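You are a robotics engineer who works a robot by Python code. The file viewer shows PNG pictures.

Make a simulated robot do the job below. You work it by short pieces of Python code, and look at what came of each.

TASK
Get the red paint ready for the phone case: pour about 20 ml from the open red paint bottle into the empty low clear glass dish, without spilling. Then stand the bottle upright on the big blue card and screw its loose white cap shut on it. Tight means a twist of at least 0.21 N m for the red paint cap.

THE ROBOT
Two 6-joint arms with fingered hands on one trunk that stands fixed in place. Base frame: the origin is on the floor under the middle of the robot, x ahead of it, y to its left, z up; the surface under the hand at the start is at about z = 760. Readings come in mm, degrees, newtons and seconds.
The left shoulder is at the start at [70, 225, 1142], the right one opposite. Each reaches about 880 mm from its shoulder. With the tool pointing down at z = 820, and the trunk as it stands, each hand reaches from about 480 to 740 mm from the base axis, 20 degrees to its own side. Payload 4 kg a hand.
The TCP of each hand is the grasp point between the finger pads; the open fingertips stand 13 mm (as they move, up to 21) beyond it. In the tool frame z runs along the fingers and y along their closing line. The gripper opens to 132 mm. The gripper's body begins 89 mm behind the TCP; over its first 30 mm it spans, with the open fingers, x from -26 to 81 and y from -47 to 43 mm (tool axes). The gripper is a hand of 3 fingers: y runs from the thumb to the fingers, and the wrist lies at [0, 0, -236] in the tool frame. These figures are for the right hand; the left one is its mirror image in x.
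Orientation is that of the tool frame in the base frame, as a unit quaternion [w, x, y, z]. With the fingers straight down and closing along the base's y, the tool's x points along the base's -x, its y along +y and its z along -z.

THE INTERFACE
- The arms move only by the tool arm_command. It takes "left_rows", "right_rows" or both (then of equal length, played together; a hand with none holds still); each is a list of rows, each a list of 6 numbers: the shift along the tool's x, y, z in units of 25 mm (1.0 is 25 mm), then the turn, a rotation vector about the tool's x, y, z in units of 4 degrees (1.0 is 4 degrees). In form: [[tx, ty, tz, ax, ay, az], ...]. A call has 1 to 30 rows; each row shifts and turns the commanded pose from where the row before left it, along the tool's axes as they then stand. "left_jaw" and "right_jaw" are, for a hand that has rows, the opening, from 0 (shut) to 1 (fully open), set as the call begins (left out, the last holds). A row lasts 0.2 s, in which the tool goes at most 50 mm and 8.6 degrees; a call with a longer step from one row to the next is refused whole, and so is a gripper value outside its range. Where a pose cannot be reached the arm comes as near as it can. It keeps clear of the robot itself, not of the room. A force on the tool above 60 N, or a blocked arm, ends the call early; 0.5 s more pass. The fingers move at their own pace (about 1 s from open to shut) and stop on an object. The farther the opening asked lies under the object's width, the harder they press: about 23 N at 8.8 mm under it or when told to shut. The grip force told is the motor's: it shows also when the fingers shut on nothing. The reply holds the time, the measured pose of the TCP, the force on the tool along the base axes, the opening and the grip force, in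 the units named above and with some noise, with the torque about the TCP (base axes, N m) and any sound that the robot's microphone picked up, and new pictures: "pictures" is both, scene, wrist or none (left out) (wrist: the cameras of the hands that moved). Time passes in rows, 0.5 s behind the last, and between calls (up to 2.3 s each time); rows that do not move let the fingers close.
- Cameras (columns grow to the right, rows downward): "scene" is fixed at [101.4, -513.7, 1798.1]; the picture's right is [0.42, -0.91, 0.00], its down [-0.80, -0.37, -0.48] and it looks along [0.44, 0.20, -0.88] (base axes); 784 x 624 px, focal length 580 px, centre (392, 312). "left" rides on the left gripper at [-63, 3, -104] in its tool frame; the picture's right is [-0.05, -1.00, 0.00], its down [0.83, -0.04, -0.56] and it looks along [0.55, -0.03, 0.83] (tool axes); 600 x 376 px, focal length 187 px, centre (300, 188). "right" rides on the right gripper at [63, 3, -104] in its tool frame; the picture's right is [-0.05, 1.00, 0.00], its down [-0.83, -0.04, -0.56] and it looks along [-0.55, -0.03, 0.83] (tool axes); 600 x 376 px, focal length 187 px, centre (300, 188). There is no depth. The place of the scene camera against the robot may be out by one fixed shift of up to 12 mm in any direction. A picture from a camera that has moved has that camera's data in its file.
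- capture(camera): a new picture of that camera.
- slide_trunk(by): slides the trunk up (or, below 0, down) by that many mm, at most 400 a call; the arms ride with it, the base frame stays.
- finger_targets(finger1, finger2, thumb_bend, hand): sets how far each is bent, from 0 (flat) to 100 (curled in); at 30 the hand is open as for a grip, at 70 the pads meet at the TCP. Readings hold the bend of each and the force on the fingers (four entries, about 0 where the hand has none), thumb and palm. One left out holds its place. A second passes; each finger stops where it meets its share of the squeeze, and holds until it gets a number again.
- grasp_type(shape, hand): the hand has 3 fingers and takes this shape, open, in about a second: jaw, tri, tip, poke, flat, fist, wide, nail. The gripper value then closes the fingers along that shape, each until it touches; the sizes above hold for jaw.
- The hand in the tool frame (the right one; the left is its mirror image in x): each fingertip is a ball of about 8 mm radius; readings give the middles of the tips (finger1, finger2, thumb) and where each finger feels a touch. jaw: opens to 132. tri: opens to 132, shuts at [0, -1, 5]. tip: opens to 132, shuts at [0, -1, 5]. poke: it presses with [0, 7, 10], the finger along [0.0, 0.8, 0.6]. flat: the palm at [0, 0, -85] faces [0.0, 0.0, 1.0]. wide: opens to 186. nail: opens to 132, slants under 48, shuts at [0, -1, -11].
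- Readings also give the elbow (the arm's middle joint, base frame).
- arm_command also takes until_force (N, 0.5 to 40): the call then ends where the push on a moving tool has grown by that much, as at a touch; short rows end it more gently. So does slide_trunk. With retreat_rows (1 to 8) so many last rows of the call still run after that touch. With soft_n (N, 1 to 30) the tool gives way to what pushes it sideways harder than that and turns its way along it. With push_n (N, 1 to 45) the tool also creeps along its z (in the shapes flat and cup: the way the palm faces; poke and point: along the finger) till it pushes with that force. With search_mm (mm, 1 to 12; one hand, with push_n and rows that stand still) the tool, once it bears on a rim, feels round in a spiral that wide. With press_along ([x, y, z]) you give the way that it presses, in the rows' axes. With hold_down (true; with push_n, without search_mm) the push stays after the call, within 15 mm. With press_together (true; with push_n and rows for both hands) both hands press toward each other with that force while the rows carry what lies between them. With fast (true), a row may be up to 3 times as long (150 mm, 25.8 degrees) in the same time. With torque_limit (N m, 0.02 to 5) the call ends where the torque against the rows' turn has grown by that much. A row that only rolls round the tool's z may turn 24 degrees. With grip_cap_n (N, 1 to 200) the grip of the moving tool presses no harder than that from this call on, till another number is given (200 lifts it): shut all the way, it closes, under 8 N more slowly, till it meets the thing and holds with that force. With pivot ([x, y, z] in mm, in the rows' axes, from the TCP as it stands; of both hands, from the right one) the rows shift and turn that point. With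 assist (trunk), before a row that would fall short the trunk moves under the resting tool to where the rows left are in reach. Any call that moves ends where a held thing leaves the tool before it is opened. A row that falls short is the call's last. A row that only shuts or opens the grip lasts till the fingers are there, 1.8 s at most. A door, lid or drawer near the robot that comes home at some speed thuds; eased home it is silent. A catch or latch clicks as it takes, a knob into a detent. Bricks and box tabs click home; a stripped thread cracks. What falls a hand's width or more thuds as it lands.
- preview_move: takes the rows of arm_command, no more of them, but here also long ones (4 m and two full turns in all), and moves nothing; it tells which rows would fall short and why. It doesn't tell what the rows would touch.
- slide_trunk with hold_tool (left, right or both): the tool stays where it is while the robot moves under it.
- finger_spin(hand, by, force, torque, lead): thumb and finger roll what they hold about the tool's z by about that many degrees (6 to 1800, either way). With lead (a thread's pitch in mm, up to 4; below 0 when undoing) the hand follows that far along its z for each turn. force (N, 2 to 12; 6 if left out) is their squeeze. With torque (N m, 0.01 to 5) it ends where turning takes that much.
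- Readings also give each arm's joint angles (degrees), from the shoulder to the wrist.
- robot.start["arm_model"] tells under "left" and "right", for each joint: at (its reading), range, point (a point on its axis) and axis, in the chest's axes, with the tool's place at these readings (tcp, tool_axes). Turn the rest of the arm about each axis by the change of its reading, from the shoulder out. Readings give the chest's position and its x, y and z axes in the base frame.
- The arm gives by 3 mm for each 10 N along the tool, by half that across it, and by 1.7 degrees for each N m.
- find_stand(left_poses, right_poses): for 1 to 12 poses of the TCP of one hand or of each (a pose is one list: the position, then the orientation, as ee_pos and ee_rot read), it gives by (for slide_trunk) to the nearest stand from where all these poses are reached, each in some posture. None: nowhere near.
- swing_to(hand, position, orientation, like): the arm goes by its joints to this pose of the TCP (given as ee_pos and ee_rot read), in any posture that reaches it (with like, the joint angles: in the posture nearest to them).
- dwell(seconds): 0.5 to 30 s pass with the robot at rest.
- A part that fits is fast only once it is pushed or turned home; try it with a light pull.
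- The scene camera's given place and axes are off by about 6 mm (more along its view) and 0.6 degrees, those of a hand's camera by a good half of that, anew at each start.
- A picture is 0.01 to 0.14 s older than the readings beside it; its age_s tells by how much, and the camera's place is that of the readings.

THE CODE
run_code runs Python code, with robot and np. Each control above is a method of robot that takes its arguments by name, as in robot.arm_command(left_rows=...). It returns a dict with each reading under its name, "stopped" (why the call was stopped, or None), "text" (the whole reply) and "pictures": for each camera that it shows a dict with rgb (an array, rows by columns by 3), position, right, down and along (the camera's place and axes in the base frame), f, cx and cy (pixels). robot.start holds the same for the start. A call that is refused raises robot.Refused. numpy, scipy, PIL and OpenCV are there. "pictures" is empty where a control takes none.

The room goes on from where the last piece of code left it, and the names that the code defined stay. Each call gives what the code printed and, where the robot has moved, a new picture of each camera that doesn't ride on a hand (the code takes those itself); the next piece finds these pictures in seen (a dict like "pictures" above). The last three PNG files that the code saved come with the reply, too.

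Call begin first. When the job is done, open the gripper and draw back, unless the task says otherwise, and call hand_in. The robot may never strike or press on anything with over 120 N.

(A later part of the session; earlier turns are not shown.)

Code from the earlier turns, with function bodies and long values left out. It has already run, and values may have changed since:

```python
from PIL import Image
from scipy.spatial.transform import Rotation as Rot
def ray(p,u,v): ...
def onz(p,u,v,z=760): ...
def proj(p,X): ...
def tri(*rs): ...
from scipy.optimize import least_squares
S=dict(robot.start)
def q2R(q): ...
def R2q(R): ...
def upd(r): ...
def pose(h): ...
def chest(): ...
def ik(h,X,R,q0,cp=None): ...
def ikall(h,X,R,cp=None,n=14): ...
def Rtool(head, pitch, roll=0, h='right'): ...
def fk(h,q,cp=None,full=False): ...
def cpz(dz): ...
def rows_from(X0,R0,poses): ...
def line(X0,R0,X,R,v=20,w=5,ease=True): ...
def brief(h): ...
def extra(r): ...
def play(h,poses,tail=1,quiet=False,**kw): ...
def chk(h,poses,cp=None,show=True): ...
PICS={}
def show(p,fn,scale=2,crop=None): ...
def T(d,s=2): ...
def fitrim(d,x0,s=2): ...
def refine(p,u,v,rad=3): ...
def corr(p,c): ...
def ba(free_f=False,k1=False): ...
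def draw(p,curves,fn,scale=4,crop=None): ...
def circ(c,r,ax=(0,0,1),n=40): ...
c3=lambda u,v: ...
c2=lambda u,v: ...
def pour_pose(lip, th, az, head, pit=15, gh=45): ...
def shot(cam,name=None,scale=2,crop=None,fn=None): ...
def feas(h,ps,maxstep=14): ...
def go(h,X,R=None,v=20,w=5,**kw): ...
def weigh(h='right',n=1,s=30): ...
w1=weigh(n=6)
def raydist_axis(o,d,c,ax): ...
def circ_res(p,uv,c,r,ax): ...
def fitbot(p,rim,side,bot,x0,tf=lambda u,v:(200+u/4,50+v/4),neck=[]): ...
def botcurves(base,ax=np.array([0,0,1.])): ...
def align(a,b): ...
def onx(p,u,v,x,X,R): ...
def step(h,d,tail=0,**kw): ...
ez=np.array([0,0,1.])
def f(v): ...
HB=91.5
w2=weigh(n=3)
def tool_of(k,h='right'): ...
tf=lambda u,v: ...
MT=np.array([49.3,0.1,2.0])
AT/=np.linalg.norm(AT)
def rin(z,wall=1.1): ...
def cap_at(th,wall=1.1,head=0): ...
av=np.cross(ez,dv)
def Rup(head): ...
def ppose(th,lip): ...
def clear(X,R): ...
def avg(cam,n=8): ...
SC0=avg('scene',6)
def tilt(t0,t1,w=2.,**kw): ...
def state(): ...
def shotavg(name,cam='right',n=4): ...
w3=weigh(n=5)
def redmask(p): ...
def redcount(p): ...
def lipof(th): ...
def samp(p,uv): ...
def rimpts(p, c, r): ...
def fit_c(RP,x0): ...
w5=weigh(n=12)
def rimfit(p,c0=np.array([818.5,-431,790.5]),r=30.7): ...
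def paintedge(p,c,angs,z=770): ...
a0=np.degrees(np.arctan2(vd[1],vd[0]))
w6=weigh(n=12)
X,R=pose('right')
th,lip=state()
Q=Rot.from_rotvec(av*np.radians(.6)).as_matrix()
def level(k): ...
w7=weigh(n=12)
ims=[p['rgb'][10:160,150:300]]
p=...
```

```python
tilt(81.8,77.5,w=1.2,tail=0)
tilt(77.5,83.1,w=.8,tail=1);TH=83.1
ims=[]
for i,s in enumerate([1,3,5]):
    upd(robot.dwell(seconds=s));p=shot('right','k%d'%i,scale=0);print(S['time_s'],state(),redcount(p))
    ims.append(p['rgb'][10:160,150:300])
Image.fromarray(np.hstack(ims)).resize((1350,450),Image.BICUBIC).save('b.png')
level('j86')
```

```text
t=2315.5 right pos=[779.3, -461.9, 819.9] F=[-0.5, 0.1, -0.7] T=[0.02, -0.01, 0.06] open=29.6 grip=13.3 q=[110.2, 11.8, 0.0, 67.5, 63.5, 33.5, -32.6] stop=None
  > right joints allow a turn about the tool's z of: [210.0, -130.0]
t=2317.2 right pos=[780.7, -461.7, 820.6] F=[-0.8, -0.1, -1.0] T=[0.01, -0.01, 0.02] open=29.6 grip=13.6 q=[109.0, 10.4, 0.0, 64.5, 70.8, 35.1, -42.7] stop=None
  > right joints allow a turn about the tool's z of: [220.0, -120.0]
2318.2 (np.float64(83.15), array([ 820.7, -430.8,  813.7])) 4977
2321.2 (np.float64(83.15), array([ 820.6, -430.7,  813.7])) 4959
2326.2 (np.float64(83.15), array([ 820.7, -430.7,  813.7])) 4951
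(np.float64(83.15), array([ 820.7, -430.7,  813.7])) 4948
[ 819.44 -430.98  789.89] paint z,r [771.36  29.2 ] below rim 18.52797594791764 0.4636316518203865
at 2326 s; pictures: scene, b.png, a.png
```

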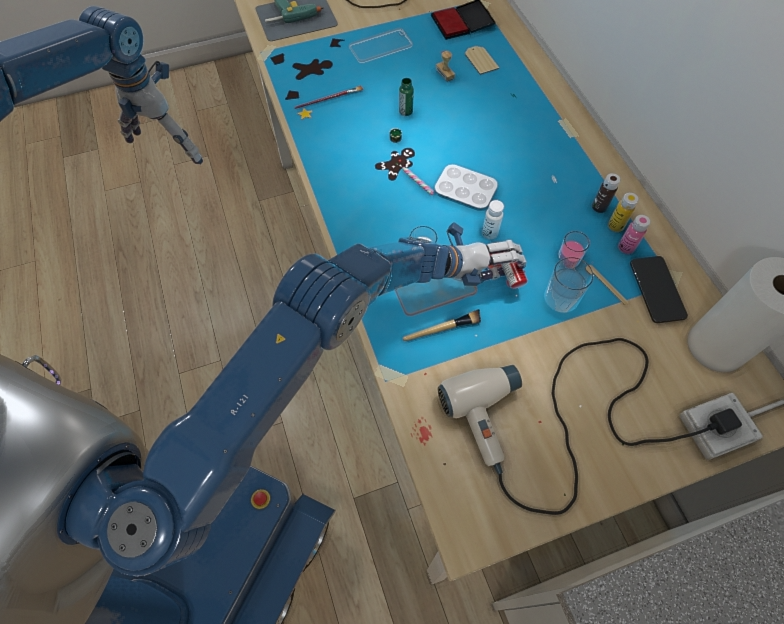

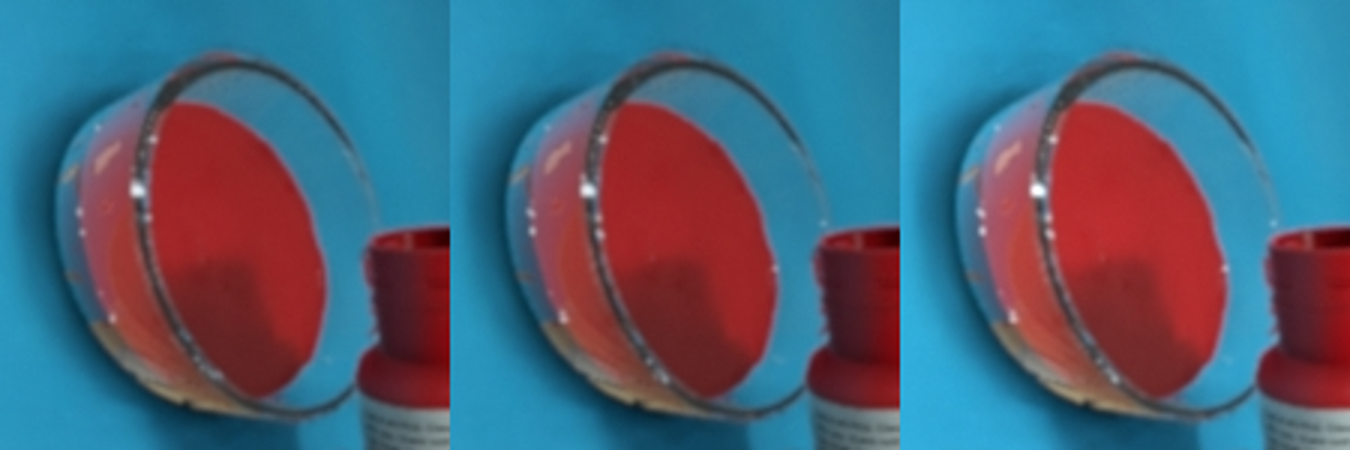

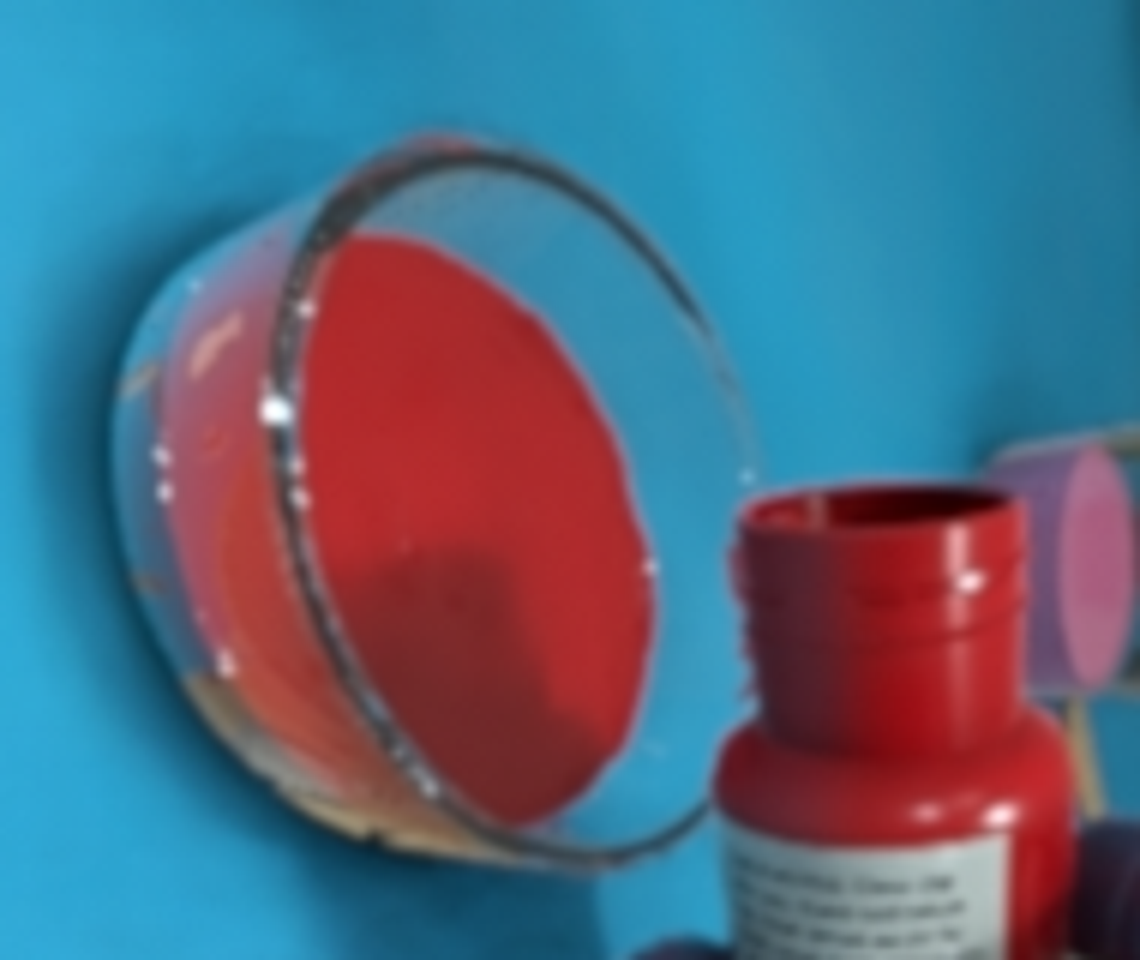

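```python
def pulse(t0,top,hold):
    tilt(t0,top,w=.9,tail=0,quiet=True);ims=[]
    t=S['time_s']
    for i in range(3):
        upd(robot.dwell(seconds=max(.5,hold/3)));p=robot.capture(camera='right')['pictures']['right'];ims.append(p['rgb'][10:160,150:300])
    st=state();t1=S['time_s']
    tilt(top,80,w=1.5,tail=1,quiet=True)
    print(st,t1-t)
    upd(robot.dwell(seconds=8))
    Image.fromarray(np.hstack(ims)).resize((1350,450),Image.BICUBIC).save('b.png')
pulse(83.1,84.7,2.4)
level('j87')
```

```text
(np.float64(84.52), array([ 819.3, -430.3,  814.2])) 2.799999999999727
(np.float64(80.01), array([ 820.2, -430.1,  815.1])) 4942
[ 819.   -431.05  789.77] paint z,r [771.14  29.36] below rim 18.635906588026273 0.36156372825231337
at 2339 s; pictures: scene, b.png, a.png
```

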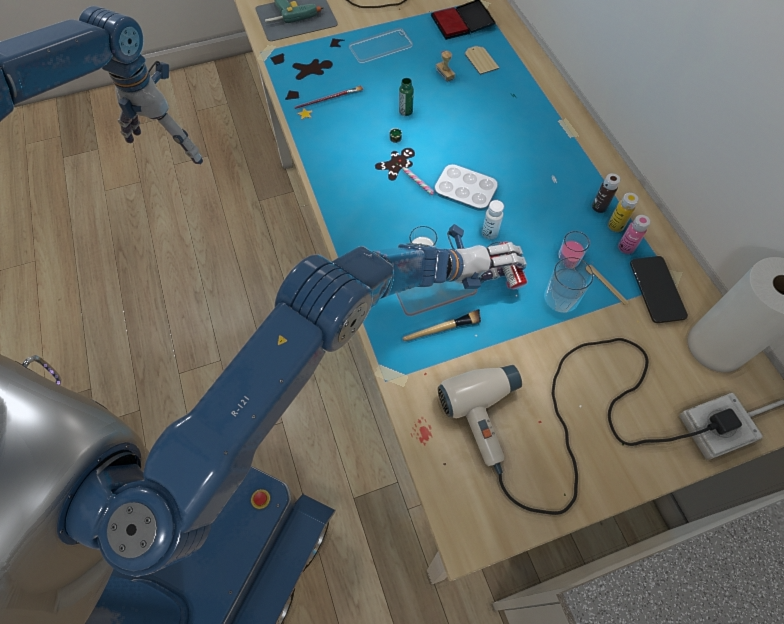

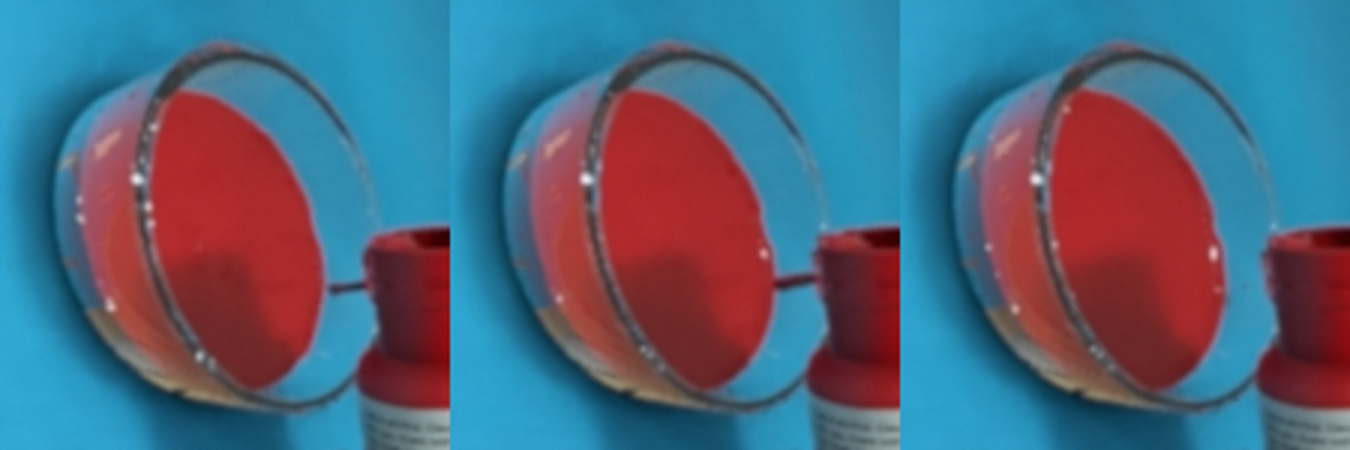

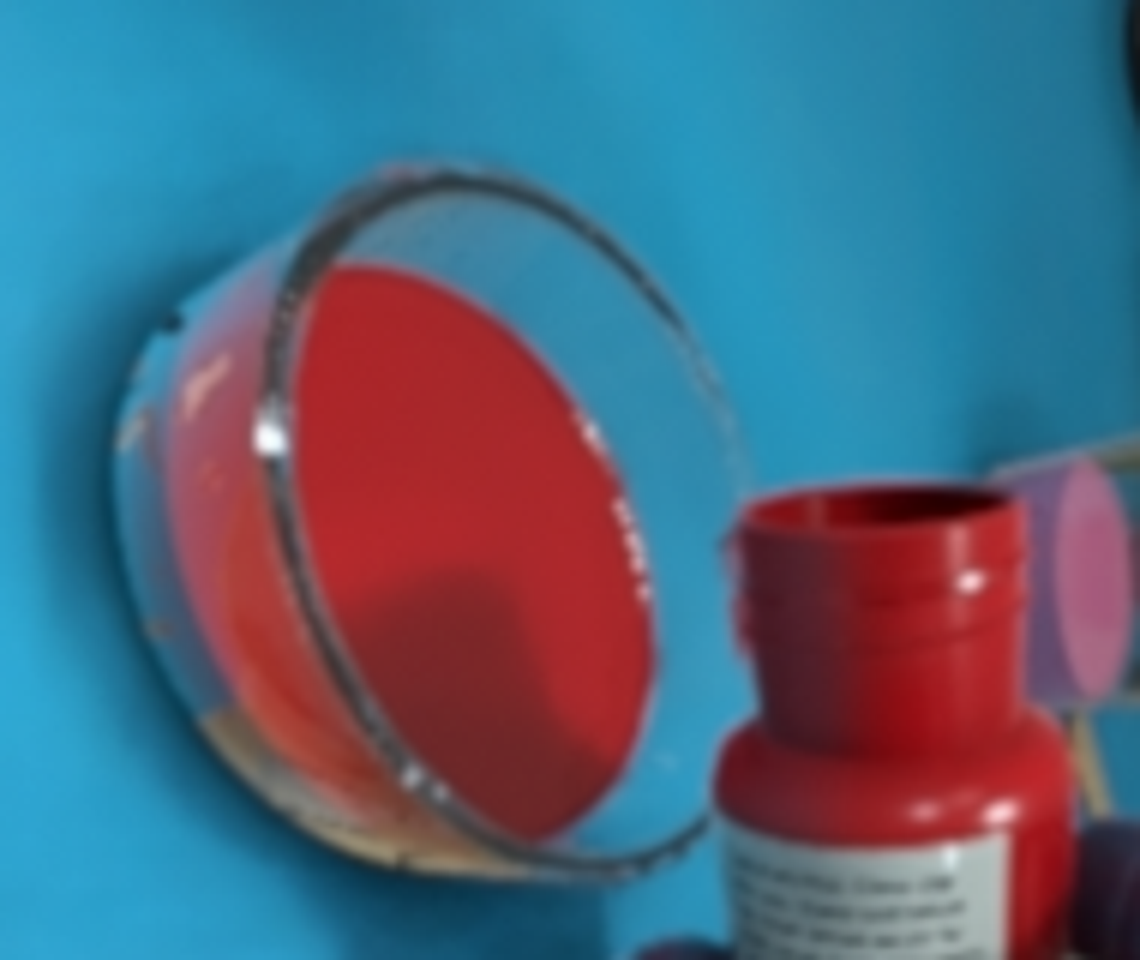

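```python
w8=weigh(n=20)
before=np.r_[w1[:,2],w2[:,2],w3[:,2],-.73,-.77];mid=np.r_[w5[:,2],w6[:,2],w7[:,2]]
print(before.mean(),mid.mean(),w8[:,2].mean(),'g poured',(mid.mean()-before.mean())/9.81*1000,(w8[:,2].mean()-before.mean())/9.81*1000)
```

```text
mean force [[-0.05, 0.01, -0.5], [-0.03, -0.05, -0.55], [-0.05, -0.03, -0.5], [0.01, 0.0, -0.49], [0.02, -0.01, -0.49], [-0.01, 0.06, -0.52], [0.0, -0.02, -0.53], [-0.03, 0.06, -0.52], [-0.01, 0.02, -0.5], [-0.04, 0.01, -0.55], [-0.01, -0.02, -0.55], [0.0, 0.01, -0.53], [0.06, -0.03, -0.53], [0.0, 0.04, -0.54], [0.01, 0.05, -0.5], [-0.05, 0.04, -0.58], [-0.01, 0.01, -0.56], [0.04, 0.0, -0.56], [0.03, 0.02, -0.52], [0.01, 0.0, -0.56]] [-0.006, 0.008, -0.529]
-0.74 -0.5458333333333334 -0.529 g poured 19.792728508324828 21.50866462793068
at 2939 s; pictures: scene
```

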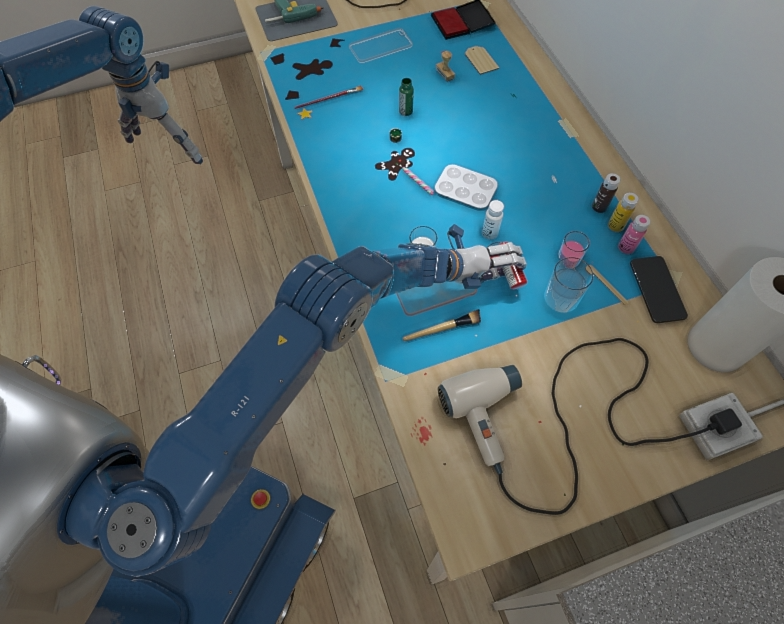

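```python
for k,uv in(('g73.0',(150+352/5,30+455/5)),('g74.5',(222.7,119.2)),('h1',(150+362/5,30+440/5))):
    p=PICS[k];X,R=tool_of(k);ax=R@AT;m=X+R@MT;dn=-ez+ax*ax[2];dn/=np.linalg.norm(dn);lip=m+dn*11.5
    n=np.cross(ez,ax);n/=np.linalg.norm(n);o,d=ray(p,*uv);P=o+d*((lip-o)@n)/(d@n)
    c,e,nn=rimfit(p);print(k,P,'below rim',c[2]-P[2],'rim',c,nn)
p=PICS['j87'];c,e,n=rimfit(p)
draw(p,[circ([c[0],c[1],z],r,n=120) for z,r in((763.5,27),(766,28.5),(771.2,29.3),(760.5,30.3))],'a.png',10,(160,40,270,160))
show(PICS['i1'],'b.png',10,(160,40,270,160))
```

```text
g73.0 [ 810.37 -437.29  762.85] below rim 27.106815626948787 rim [ 818.96 -430.86  789.96] 29
g74.5 [ 813.36 -438.48  763.98] below rim 25.81094125643574 rim [ 818.94 -430.54  789.79] 29
h1 [ 813.86 -437.84  764.25] below rim 25.542713112240335 rim [ 818.84 -430.47  789.79] 27
at 2939 s; pictures: a.png, b.png
```

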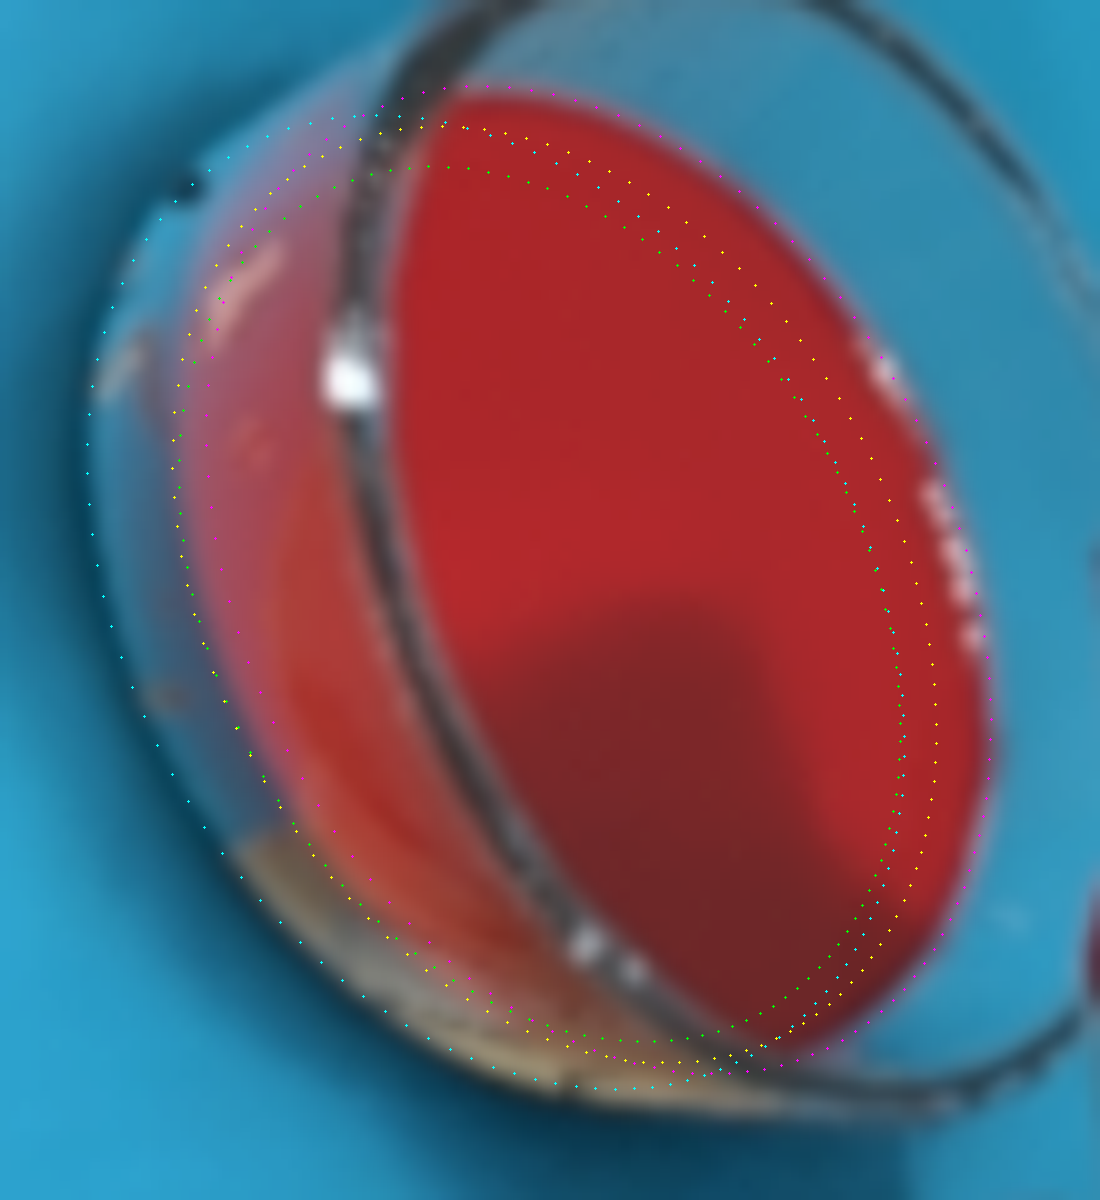

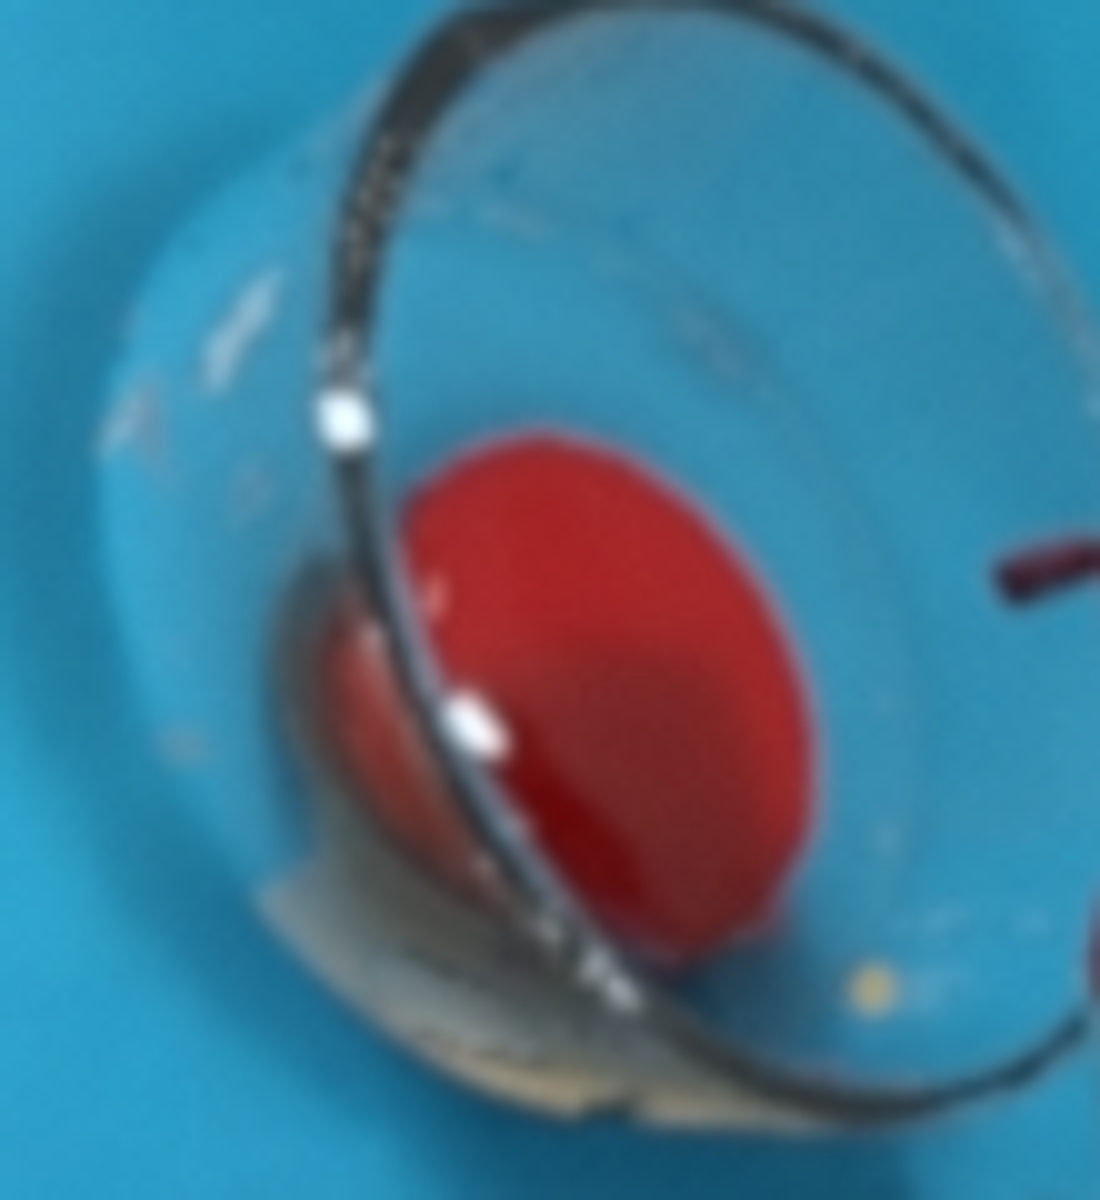

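```python
tilt(80,60,w=2.5,tail=1);upd(robot.dwell(seconds=4))
ims=[shot('right','l0',scale=0)['rgb'][40:240,170:350]]
tilt(60,30,w=2.5,tail=1);upd(robot.dwell(seconds=4))
ims.append(shot('right','l1',scale=0)['rgb'][40:240,170:350])
tilt(30,0,w=2.5,tail=1);upd(robot.dwell(seconds=4))
ims.append(shot('right','l2',scale=0)['rgb'][40:240,170:350])
Image.fromarray(np.hstack(ims)).resize((1620,600),Image.BICUBIC).save('a.png')
print(state())
```

```text
t=2941.1 right pos=[780.9, -465.2, 824.8] F=[0.5, 0.2, -0.5] T=[0.02, 0.0, -0.02] open=29.6 grip=13.9 q=[112.5, 16.0, 0.0, 73.5, 38.3, 32.4, 2.3] stop=None
  > right joints allow a turn about the tool's z of: [170.0, -170.0]
t=2948.5 right pos=[781.3, -458.1, 845.7] F=[0.4, -0.6, -0.6] T=[-0.03, 0.02, 0.01] open=29.6 grip=13.8 q=[112.6, 21.0, 0.0, 79.2, 6.7, 43.6, 51.6] stop=None
  > right joints allow a turn about the tool's z of: [120.0, -220.0]
t=2955.3 right pos=[788.1, -456.8, 857.1] F=[0.0, 0.1, -0.2] T=[-0.04, 0.0, 0.01] open=29.6 grip=13.9 q=[105.9, 21.7, 0.0, 75.5, -3.6, 59.6, 86.2] stop=None
  > right joints allow a turn about the tool's z of: [80.0, -260.0]
(np.float64(0.03), array([ 797.6, -467.8,  906.3]))
at 2959 s; pictures: scene, a.png
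```

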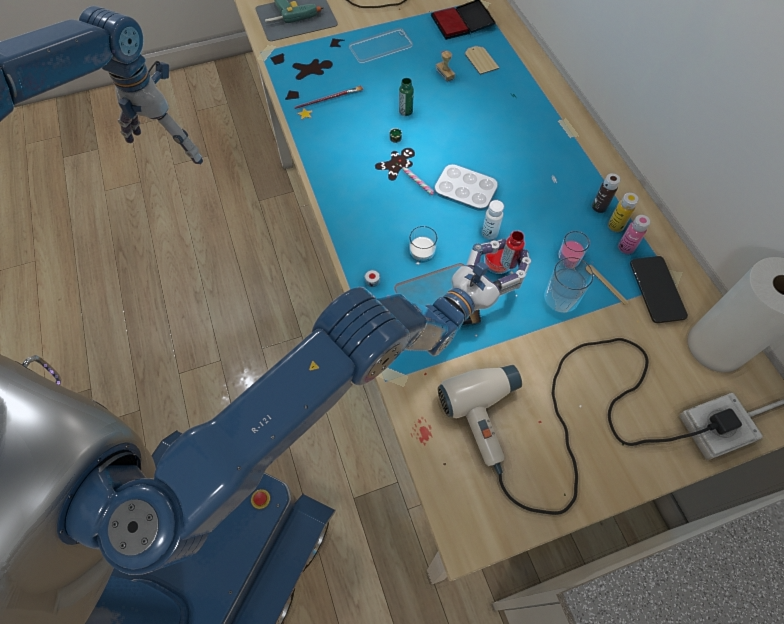

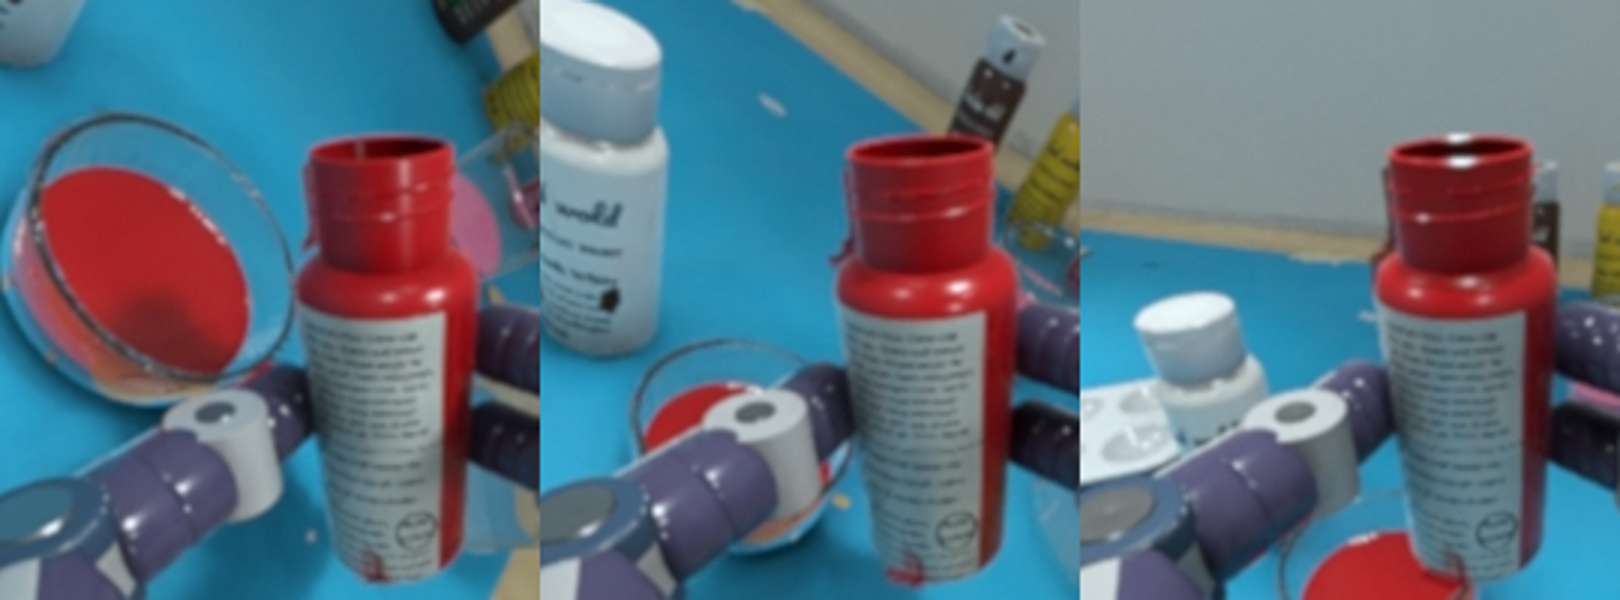

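```python
p=PICS['look1']
for n,(u,v,z) in dict(cardedge1=(441,607,760),cardedge2=(590,669,760),cardedge0=(0,421,760),case1=(518,514,766),case2=(592,542,766),brushend=(637,594,765),tableedge=(510,664,760),cardright=(712,650,760)).items(): print(n,onz(p,u/2,v/2,z).round(1))
p=PICS['p0']
for n,(u,v,z) in dict(ce1=(511,2,760),ce2=(812,336,760),te1=(548,0,760),te2=(812,300,760),case1=(552,250,766),case2=(466,176,766),brushend=(416,73,765)).items(): print(n,onz(p,u/2,v/2,z).round(1))
upd(robot.dwell(seconds=10))
X,R=pose('right')
go('right',X+[0,0,25],R,v=8)
go('right',[700,-350,890],Rup(-18),v=14,w=2)
p=shotavg('m0');show(p,'a.png',2)
p=shotavg('sc1','scene');show(p,'b.png',8,(450,220,560,310))
show(SC0,'c.png',8,(450,220,560,310))
```

```text
cardedge1 [ 632.7 -172.7  760. ]
cardedge2 [ 536.6 -268.6  760. ]
cardedge0 [1020.5  211.7  760. ]
case1 [ 671.2 -262.3  766. ]
case2 [ 619.6 -312.2  766. ]
brushend [ 566.6 -328.1  765. ]
tableedge [ 568.5 -211.5  760. ]
cardright [ 504.3 -362.7  760. ]
ce1 [ 537.6 -267.5  760. ]
ce2 [754.9 -49.  760. ]
te1 [ 537.8 -247.1  760. ]
te2 [722.  -57.3 760. ]
case1 [ 670.1 -260.5  766. ]
case2 [ 619.6 -311.2  766. ]
brushend [ 565.6 -327.5  765. ]
t=2970.8 right pos=[787.1, -456.8, 882.9] F=[0.6, 0.1, 0.0] T=[0.02, -0.02, 0.01] open=29.6 grip=14.0 q=[110.2, 22.6, 0.0, 78.5, -4.1, 58.5, 84.6] stop=None
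  > right joints allow a turn about the tool's z of: [80.0, -250.0]
t=2974.0 right pos=[702.8, -350.4, 889.3] F=[0.1, -0.6, 0.3] T=[0.01, -0.01, -0.02] open=29.6 grip=14.3 q=[118.9, 11.4, 0.0, 106.5, 8.4, 78.0, 83.0] stop=None
  > right joints allow a turn about the tool's z of: [90.0, -250.0]
at 2974 s; pictures: scene, a.png, b.png, c.png
```

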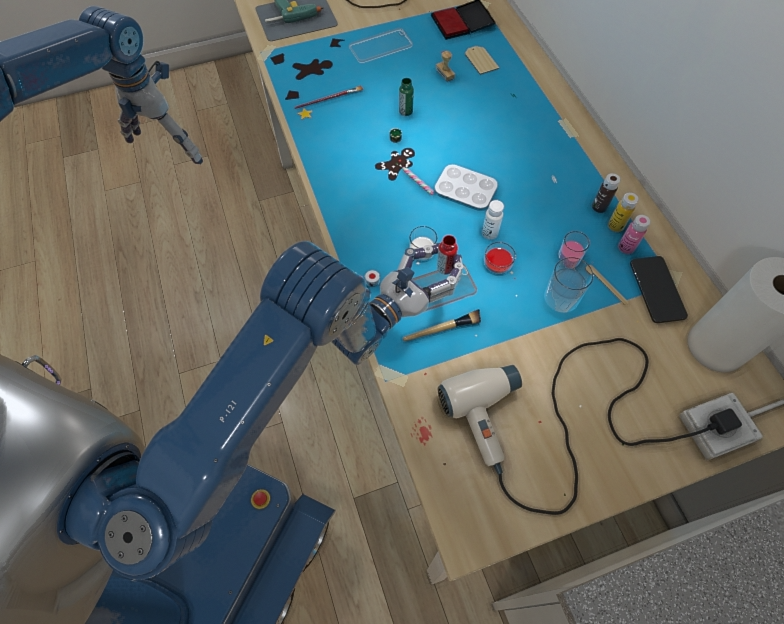

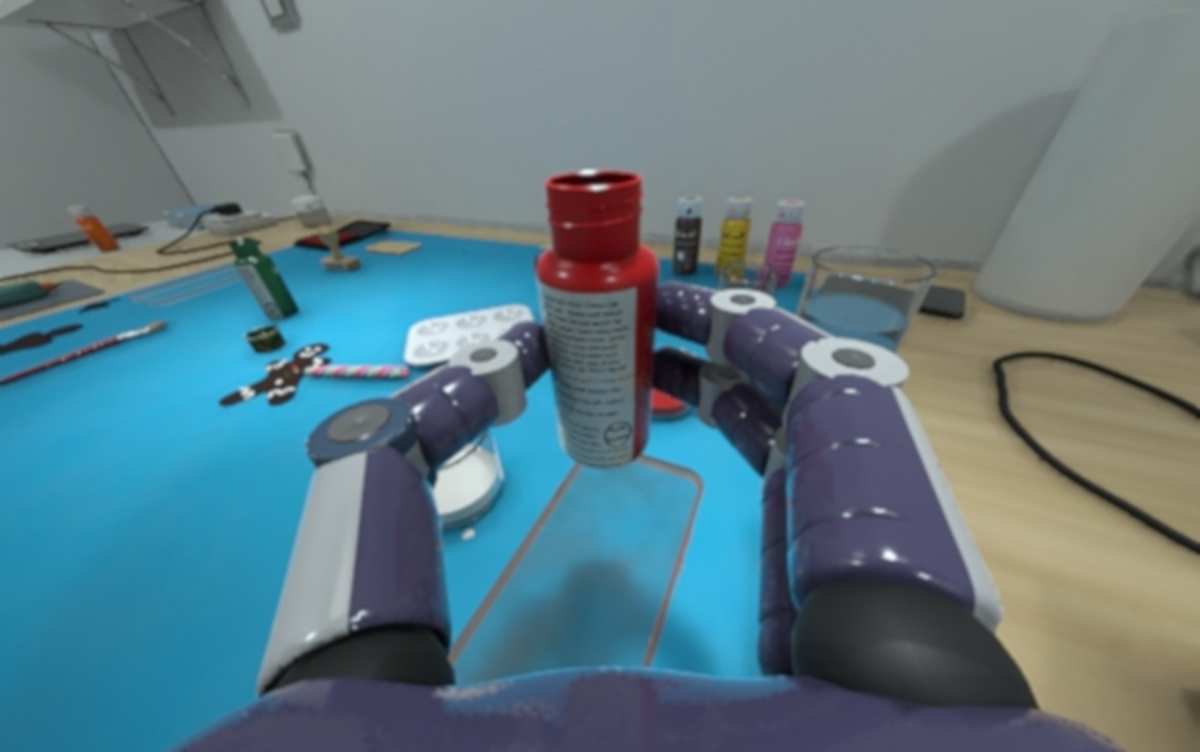

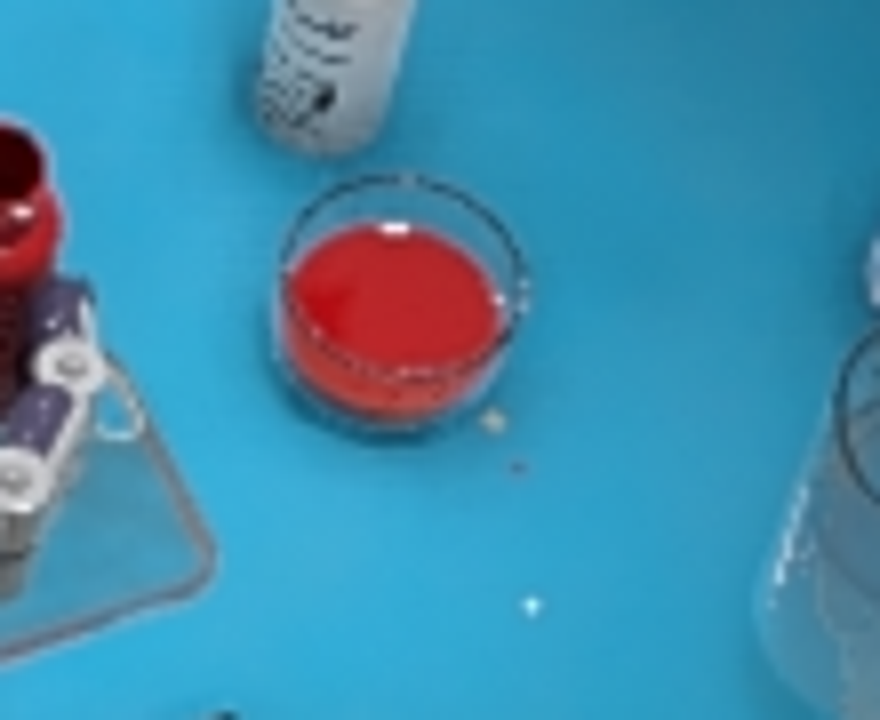

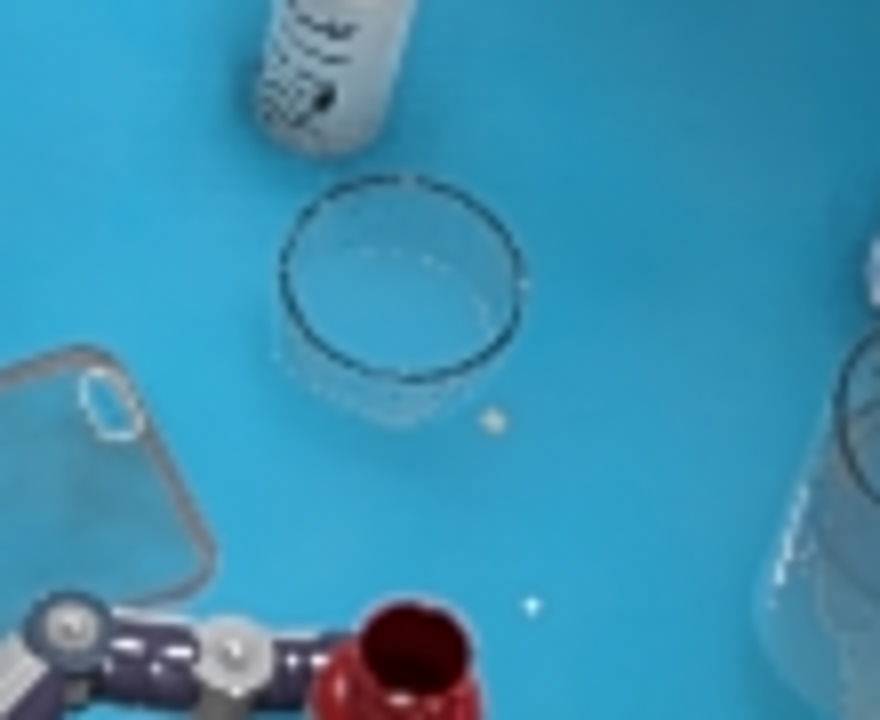

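```python
SPOT=np.array([600,-265,760.5])
def Rdown(yaw): # tool straight down, camera side (tool +x for right) toward azimuth yaw
    x=np.array([np.cos(np.radians(yaw)),np.sin(np.radians(yaw)),0]);z=-ez
    return np.stack([x,np.cross(z,x),z],1)
for dz in(-120,-60,0):
    print('dz',dz)
    for hd in(-10,-25):
        R=Rup(hd);print(' place',hd,ik('right',SPOT+[0,0,HB]-R@MT,R,S['right_joint angles'],cpz(dz)))
    for hd in(-35,-45):
        q,e=ik('left',SPOT+[0,0,35],Rtool(hd,2,h='left'),[100,-10,0,90,0,60,-90],cpz(dz));print(' left',hd,q.round(),round(e,1),fk('left',q,cpz(dz),True)[2][3].round())
    for X in([664,-212,775],[664,-212,900],[600,-265,850],[600,-265,900]):
        print(' down',X,ik('right',np.array(X,float),Rdown(180),[127,0,0,66,0,-60,-90],cpz(dz)))
```

```text
dz -120
 place -10 (array([115.72,  -0.56,   0.  , 125.17,  10.62,  98.24,  91.97]), 2.999884721912809e-13)
 place -25 (array([116.81, -19.28,   0.  , 120.81,  41.59,  87.13, 100.15]), 3.881646675658442e-13)
 left -35 [ 90. -23.   0.  61. -33.  71. 104.] 177.8 [382.  99. 983.]
 left -45 [ 92. -23.   0.  60. -40.  70. 109.] 148.8 [383.  99. 994.]
 down [664, -212, 775] (array([121.1 ,  -1.51,   0.  ,  62.61,   0.89, -57.48, -89.17]), 1.2010100064875917e-13)
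 down [664, -212, 900] (array([130.95,  -1.44,   0.  ,  57.79,   0.97, -72.16, -89.19]), 1.732587557879776e-11)
 down [600, -265, 850] (array([139.47,   5.86,   0.  ,  82.89,  -5.32, -55.54, -90.87]), 5.600848617456621e-12)
 down [600, -265, 900] (array([143.55,   5.65,   0.  ,  80.24,  -5.07, -62.27, -91.08]), 3.6594364259507243e-13)
dz -60
 place -10 (array([104.42,  -0.45,   0.  , 117.02,  10.65, 101.36,  92.41]), 2.6593308076250218e-12)
 place -25 (array([105.29, -15.69,   0.  , 112.88,  39.97,  92.52,  98.6 ]), 3.772645612077959e-13)
 left -35 [ 73. -23.   0.  42. -32.  67.  99.] 158.0 [361.  99. 959.]
 left -45 [ 78. -23.   0.  47. -40.  67. 105.] 130.2 [370.  99. 983.]
 down [664, -212, 775] (array([114.78,  -1.5 ,   0.  ,  61.84,   0.76, -51.93, -89.1 ]), 1.7435044421381592e-13)
 down [664, -212, 900] (array([127.48,  -1.51,   0.  ,  62.47,   0.99, -64.  , -89.22]), 1.8569381624436738e-13)
 down [600, -265, 850] (array([133.77,   6.02,   0.  ,  84.78,  -5.5 , -47.95, -90.73]), 1.3049021177195685e-11)
 down [600, -265, 900] (array([138.91,   5.94,   0.  ,  83.91,  -5.45, -53.96, -90.77]), 8.408703394985082e-13)
dz 0
 place -10 (array([ 93.65,  -0.36,   0.  , 107.18,  10.6 , 102.29,  92.48]), 2.607561669704019e-13)
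 place -25 (array([ 94.26, -12.68,   0.  , 103.18,  37.81,  95.48,  96.5 ]), 4.344502020705016e-13)
 left -35 [ 45. -23.   0.   2. -42.  51. 104.] 129.8 [277.  99. 908.]
 left -45 [ 48. -23.   0.   2. -52.  51. 113.] 103.4 [286.  99. 916.]
 down [664, -212, 775] (array([107.24,  -1.45,   0.  ,  58.42,   0.54, -47.81, -88.97]), 5.2910991222959464e-12)
 down [664, -212, 900] (array([122.5 ,  -1.53,   0.  ,  64.43,   0.95, -57.06, -89.2 ]), 3.2631312448940695e-13)
 down [600, -265, 850] (array([126.95,   6.  ,   0.  ,  84.59,  -5.34, -41.33, -90.85]), 1.4867734949807723e-13)
 down [600, -265, 900] (array([132.98,   6.07,   0.  ,  85.45,  -5.6 , -46.5 , -90.66]), 7.1327017363017755e-12)
at 2974 s; pictures: none, as the robot has not moved
```

```python
SPOT=np.array([745,-122,760.5])
for dz in(-100,-60):
    print('dz',dz)
    for hd in(5,12):
        R=Rup(hd);print(' place',hd,ik('right',SPOT+[0,0,HB]-R@MT,R,S['right_joint angles'],cpz(dz)))
    for P,hd in((SPOT,-60),(SPOT,-70),([690,-172,760.5],-65),([675,-190,760.5],-70),([675,-190,760.5],-80)):
        q,e=ik('left',np.array(P)+[0,0,35],Rtool(hd,2,h='left'),[90,-20,0,60,-40,70,105],cpz(dz));print(' left',P,hd,q.round(),round(e,1),fk('left',q,cpz(dz),True)[2][3].round())
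    for X in([690,-172,850],[690,-172,900],[675,-190,850]):
        print(' down',X,ik('right',np.array(X,float),Rdown(180),[127,0,0,66,0,-60,-90],cpz(dz)))
```

```text
dz -100
 place 5 (array([109.06, -14.08,   0.  ,  92.77,   8.63,  72.75,  91.91]), 5.566815621677458e-13)
 place 12 (array([108.84,  -9.06,   0.  ,  92.84,  -3.59,  73.41,  93.5 ]), 1.6642791467884547e-11)
 left [ 745.  -122.   760.5] -60 [ 92. -15.   0.  49. -55.  60. 123.] 0.0 [ 399.  142. 1019.]
 left [ 745.  -122.   760.5] -70 [ 82. -12.   0.  27. -73.  63. 141.] 0.0 [395. 160. 963.]
 left [690, -172, 760.5] -65 [ 97. -21.   0.  59. -50.  65. 119.] 0.0 [ 390.  109. 1042.]
 left [675, -190, 760.5] -70 [ 96. -22.   0.  56. -55.  65. 122.] 0.0 [ 388.  106. 1036.]
 left [675, -190, 760.5] -80 [ 88. -18.   0.  39. -73.  67. 135.] 0.0 [391. 125. 994.]
 down [690, -172, 850] (array([119.76,  -5.5 ,   0.  ,  49.11,   2.82, -69.56, -86.15]), 2.586837459452968e-12)
 down [690, -172, 900] (array([122.82,  -5.38,   0.  ,  45.85,   2.92, -75.87, -86.13]), 1.65720388590783e-13)
 down [675, -190, 850] (array([123.79,  -3.86,   0.  ,  57.11,   2.29, -65.63, -87.69]), 2.8076960294698578e-11)
dz -60
 place 5 (array([102.19, -12.93,   0.  ,  87.48,   7.9 ,  74.36,  90.46]), 1.5636667961717995e-13)
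 place 12 (array([102.07,  -8.33,   0.  ,  87.56,  -4.  ,  74.74,  92.34]), 4.859392182897632e-13)
 left [ 745.  -122.   760.5] -60 [ 84. -14.   0.  40. -57.  59. 124.] 0.0 [ 395.  146. 1014.]
 left [ 745.  -122.   760.5] -70 [ 71. -11.   0.  11. -78.  60. 146.] 6.9 [375. 162. 943.]
 left [690, -172, 760.5] -65 [ 89. -20.   0.  52. -53.  63. 118.] 0.0 [ 391.  116. 1042.]
 left [675, -190, 760.5] -70 [ 88. -20.   0.  48. -58.  64. 121.] 0.0 [ 389.  113. 1034.]
 left [675, -190, 760.5] -80 [ 76. -17.   0.  24. -78.  66. 139.] 0.0 [379. 131. 975.]
 down [690, -172, 850] (array([116.81,  -5.57,   0.  ,  50.79,   2.67, -64.93, -86.11]), 1.1751382504082042e-13)
 down [690, -172, 900] (array([120.89,  -5.52,   0.  ,  49.46,   2.91, -70.34, -86.19]), 1.052052129237334e-12)
 down [675, -190, 850] (array([120.62,  -3.91,   0.  ,  58.55,   2.2 , -61.02, -87.66]), 6.867430418182371e-13)
at 2974 s; pictures: none, as the robot has not moved
```

```python
R=Rup(6);XP=SPOT+[0,0,HB]-R@MT
go('right',XP+[-5,0,85],R,v=14,w=2)
p=shot('right','n0',fn='a.png')
go('right',XP+[0,0,25],R,v=10)
go('right',XP+[0,0,6],R,v=5,tail=2)
p=shot('right','n1',scale=0);X,R=tool_of('n1')
draw(p,botcurves(X+R@(MT-HB*AT),R@AT),'b.png',2)
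print(R@AT,X+R@(MT-HB*AT))
```

```text
t=2978.8 right pos=[733.9, -122.4, 886.5] F=[0.4, 0.7, -0.1] T=[-0.02, 0.04, -0.01] open=29.6 grip=14.3 q=[117.4, -15.1, 0.0, 100.7, 7.2, 72.4, 94.6] stop=None
  > right joints allow a turn about the tool's z of: [70.0, -260.0]
t=2980.7 right pos=[741.1, -122.6, 827.7] F=[-1.2, 0.2, -1.0] T=[0.0, 0.02, -0.01] open=29.6 grip=14.0 q=[107.0, -13.4, 0.0, 92.1, 7.2, 74.3, 91.7] stop=None
  > right joints allow a turn about the tool's z of: [80.0, -260.0]
t=2982.4 right pos=[741.3, -121.0, 809.8] F=[-0.6, 0.0, -0.4] T=[0.0, 0.02, 0.02] open=29.6 grip=13.9 q=[103.7, -12.9, 0.0, 89.2, 6.8, 74.6, 91.0] stop=None
  > right joints allow a turn about the tool's z of: [80.0, -260.0]
[0. 0. 1.] [ 744.53 -121.4   766.54]
at 2982 s; pictures: scene, a.png, b.png
```

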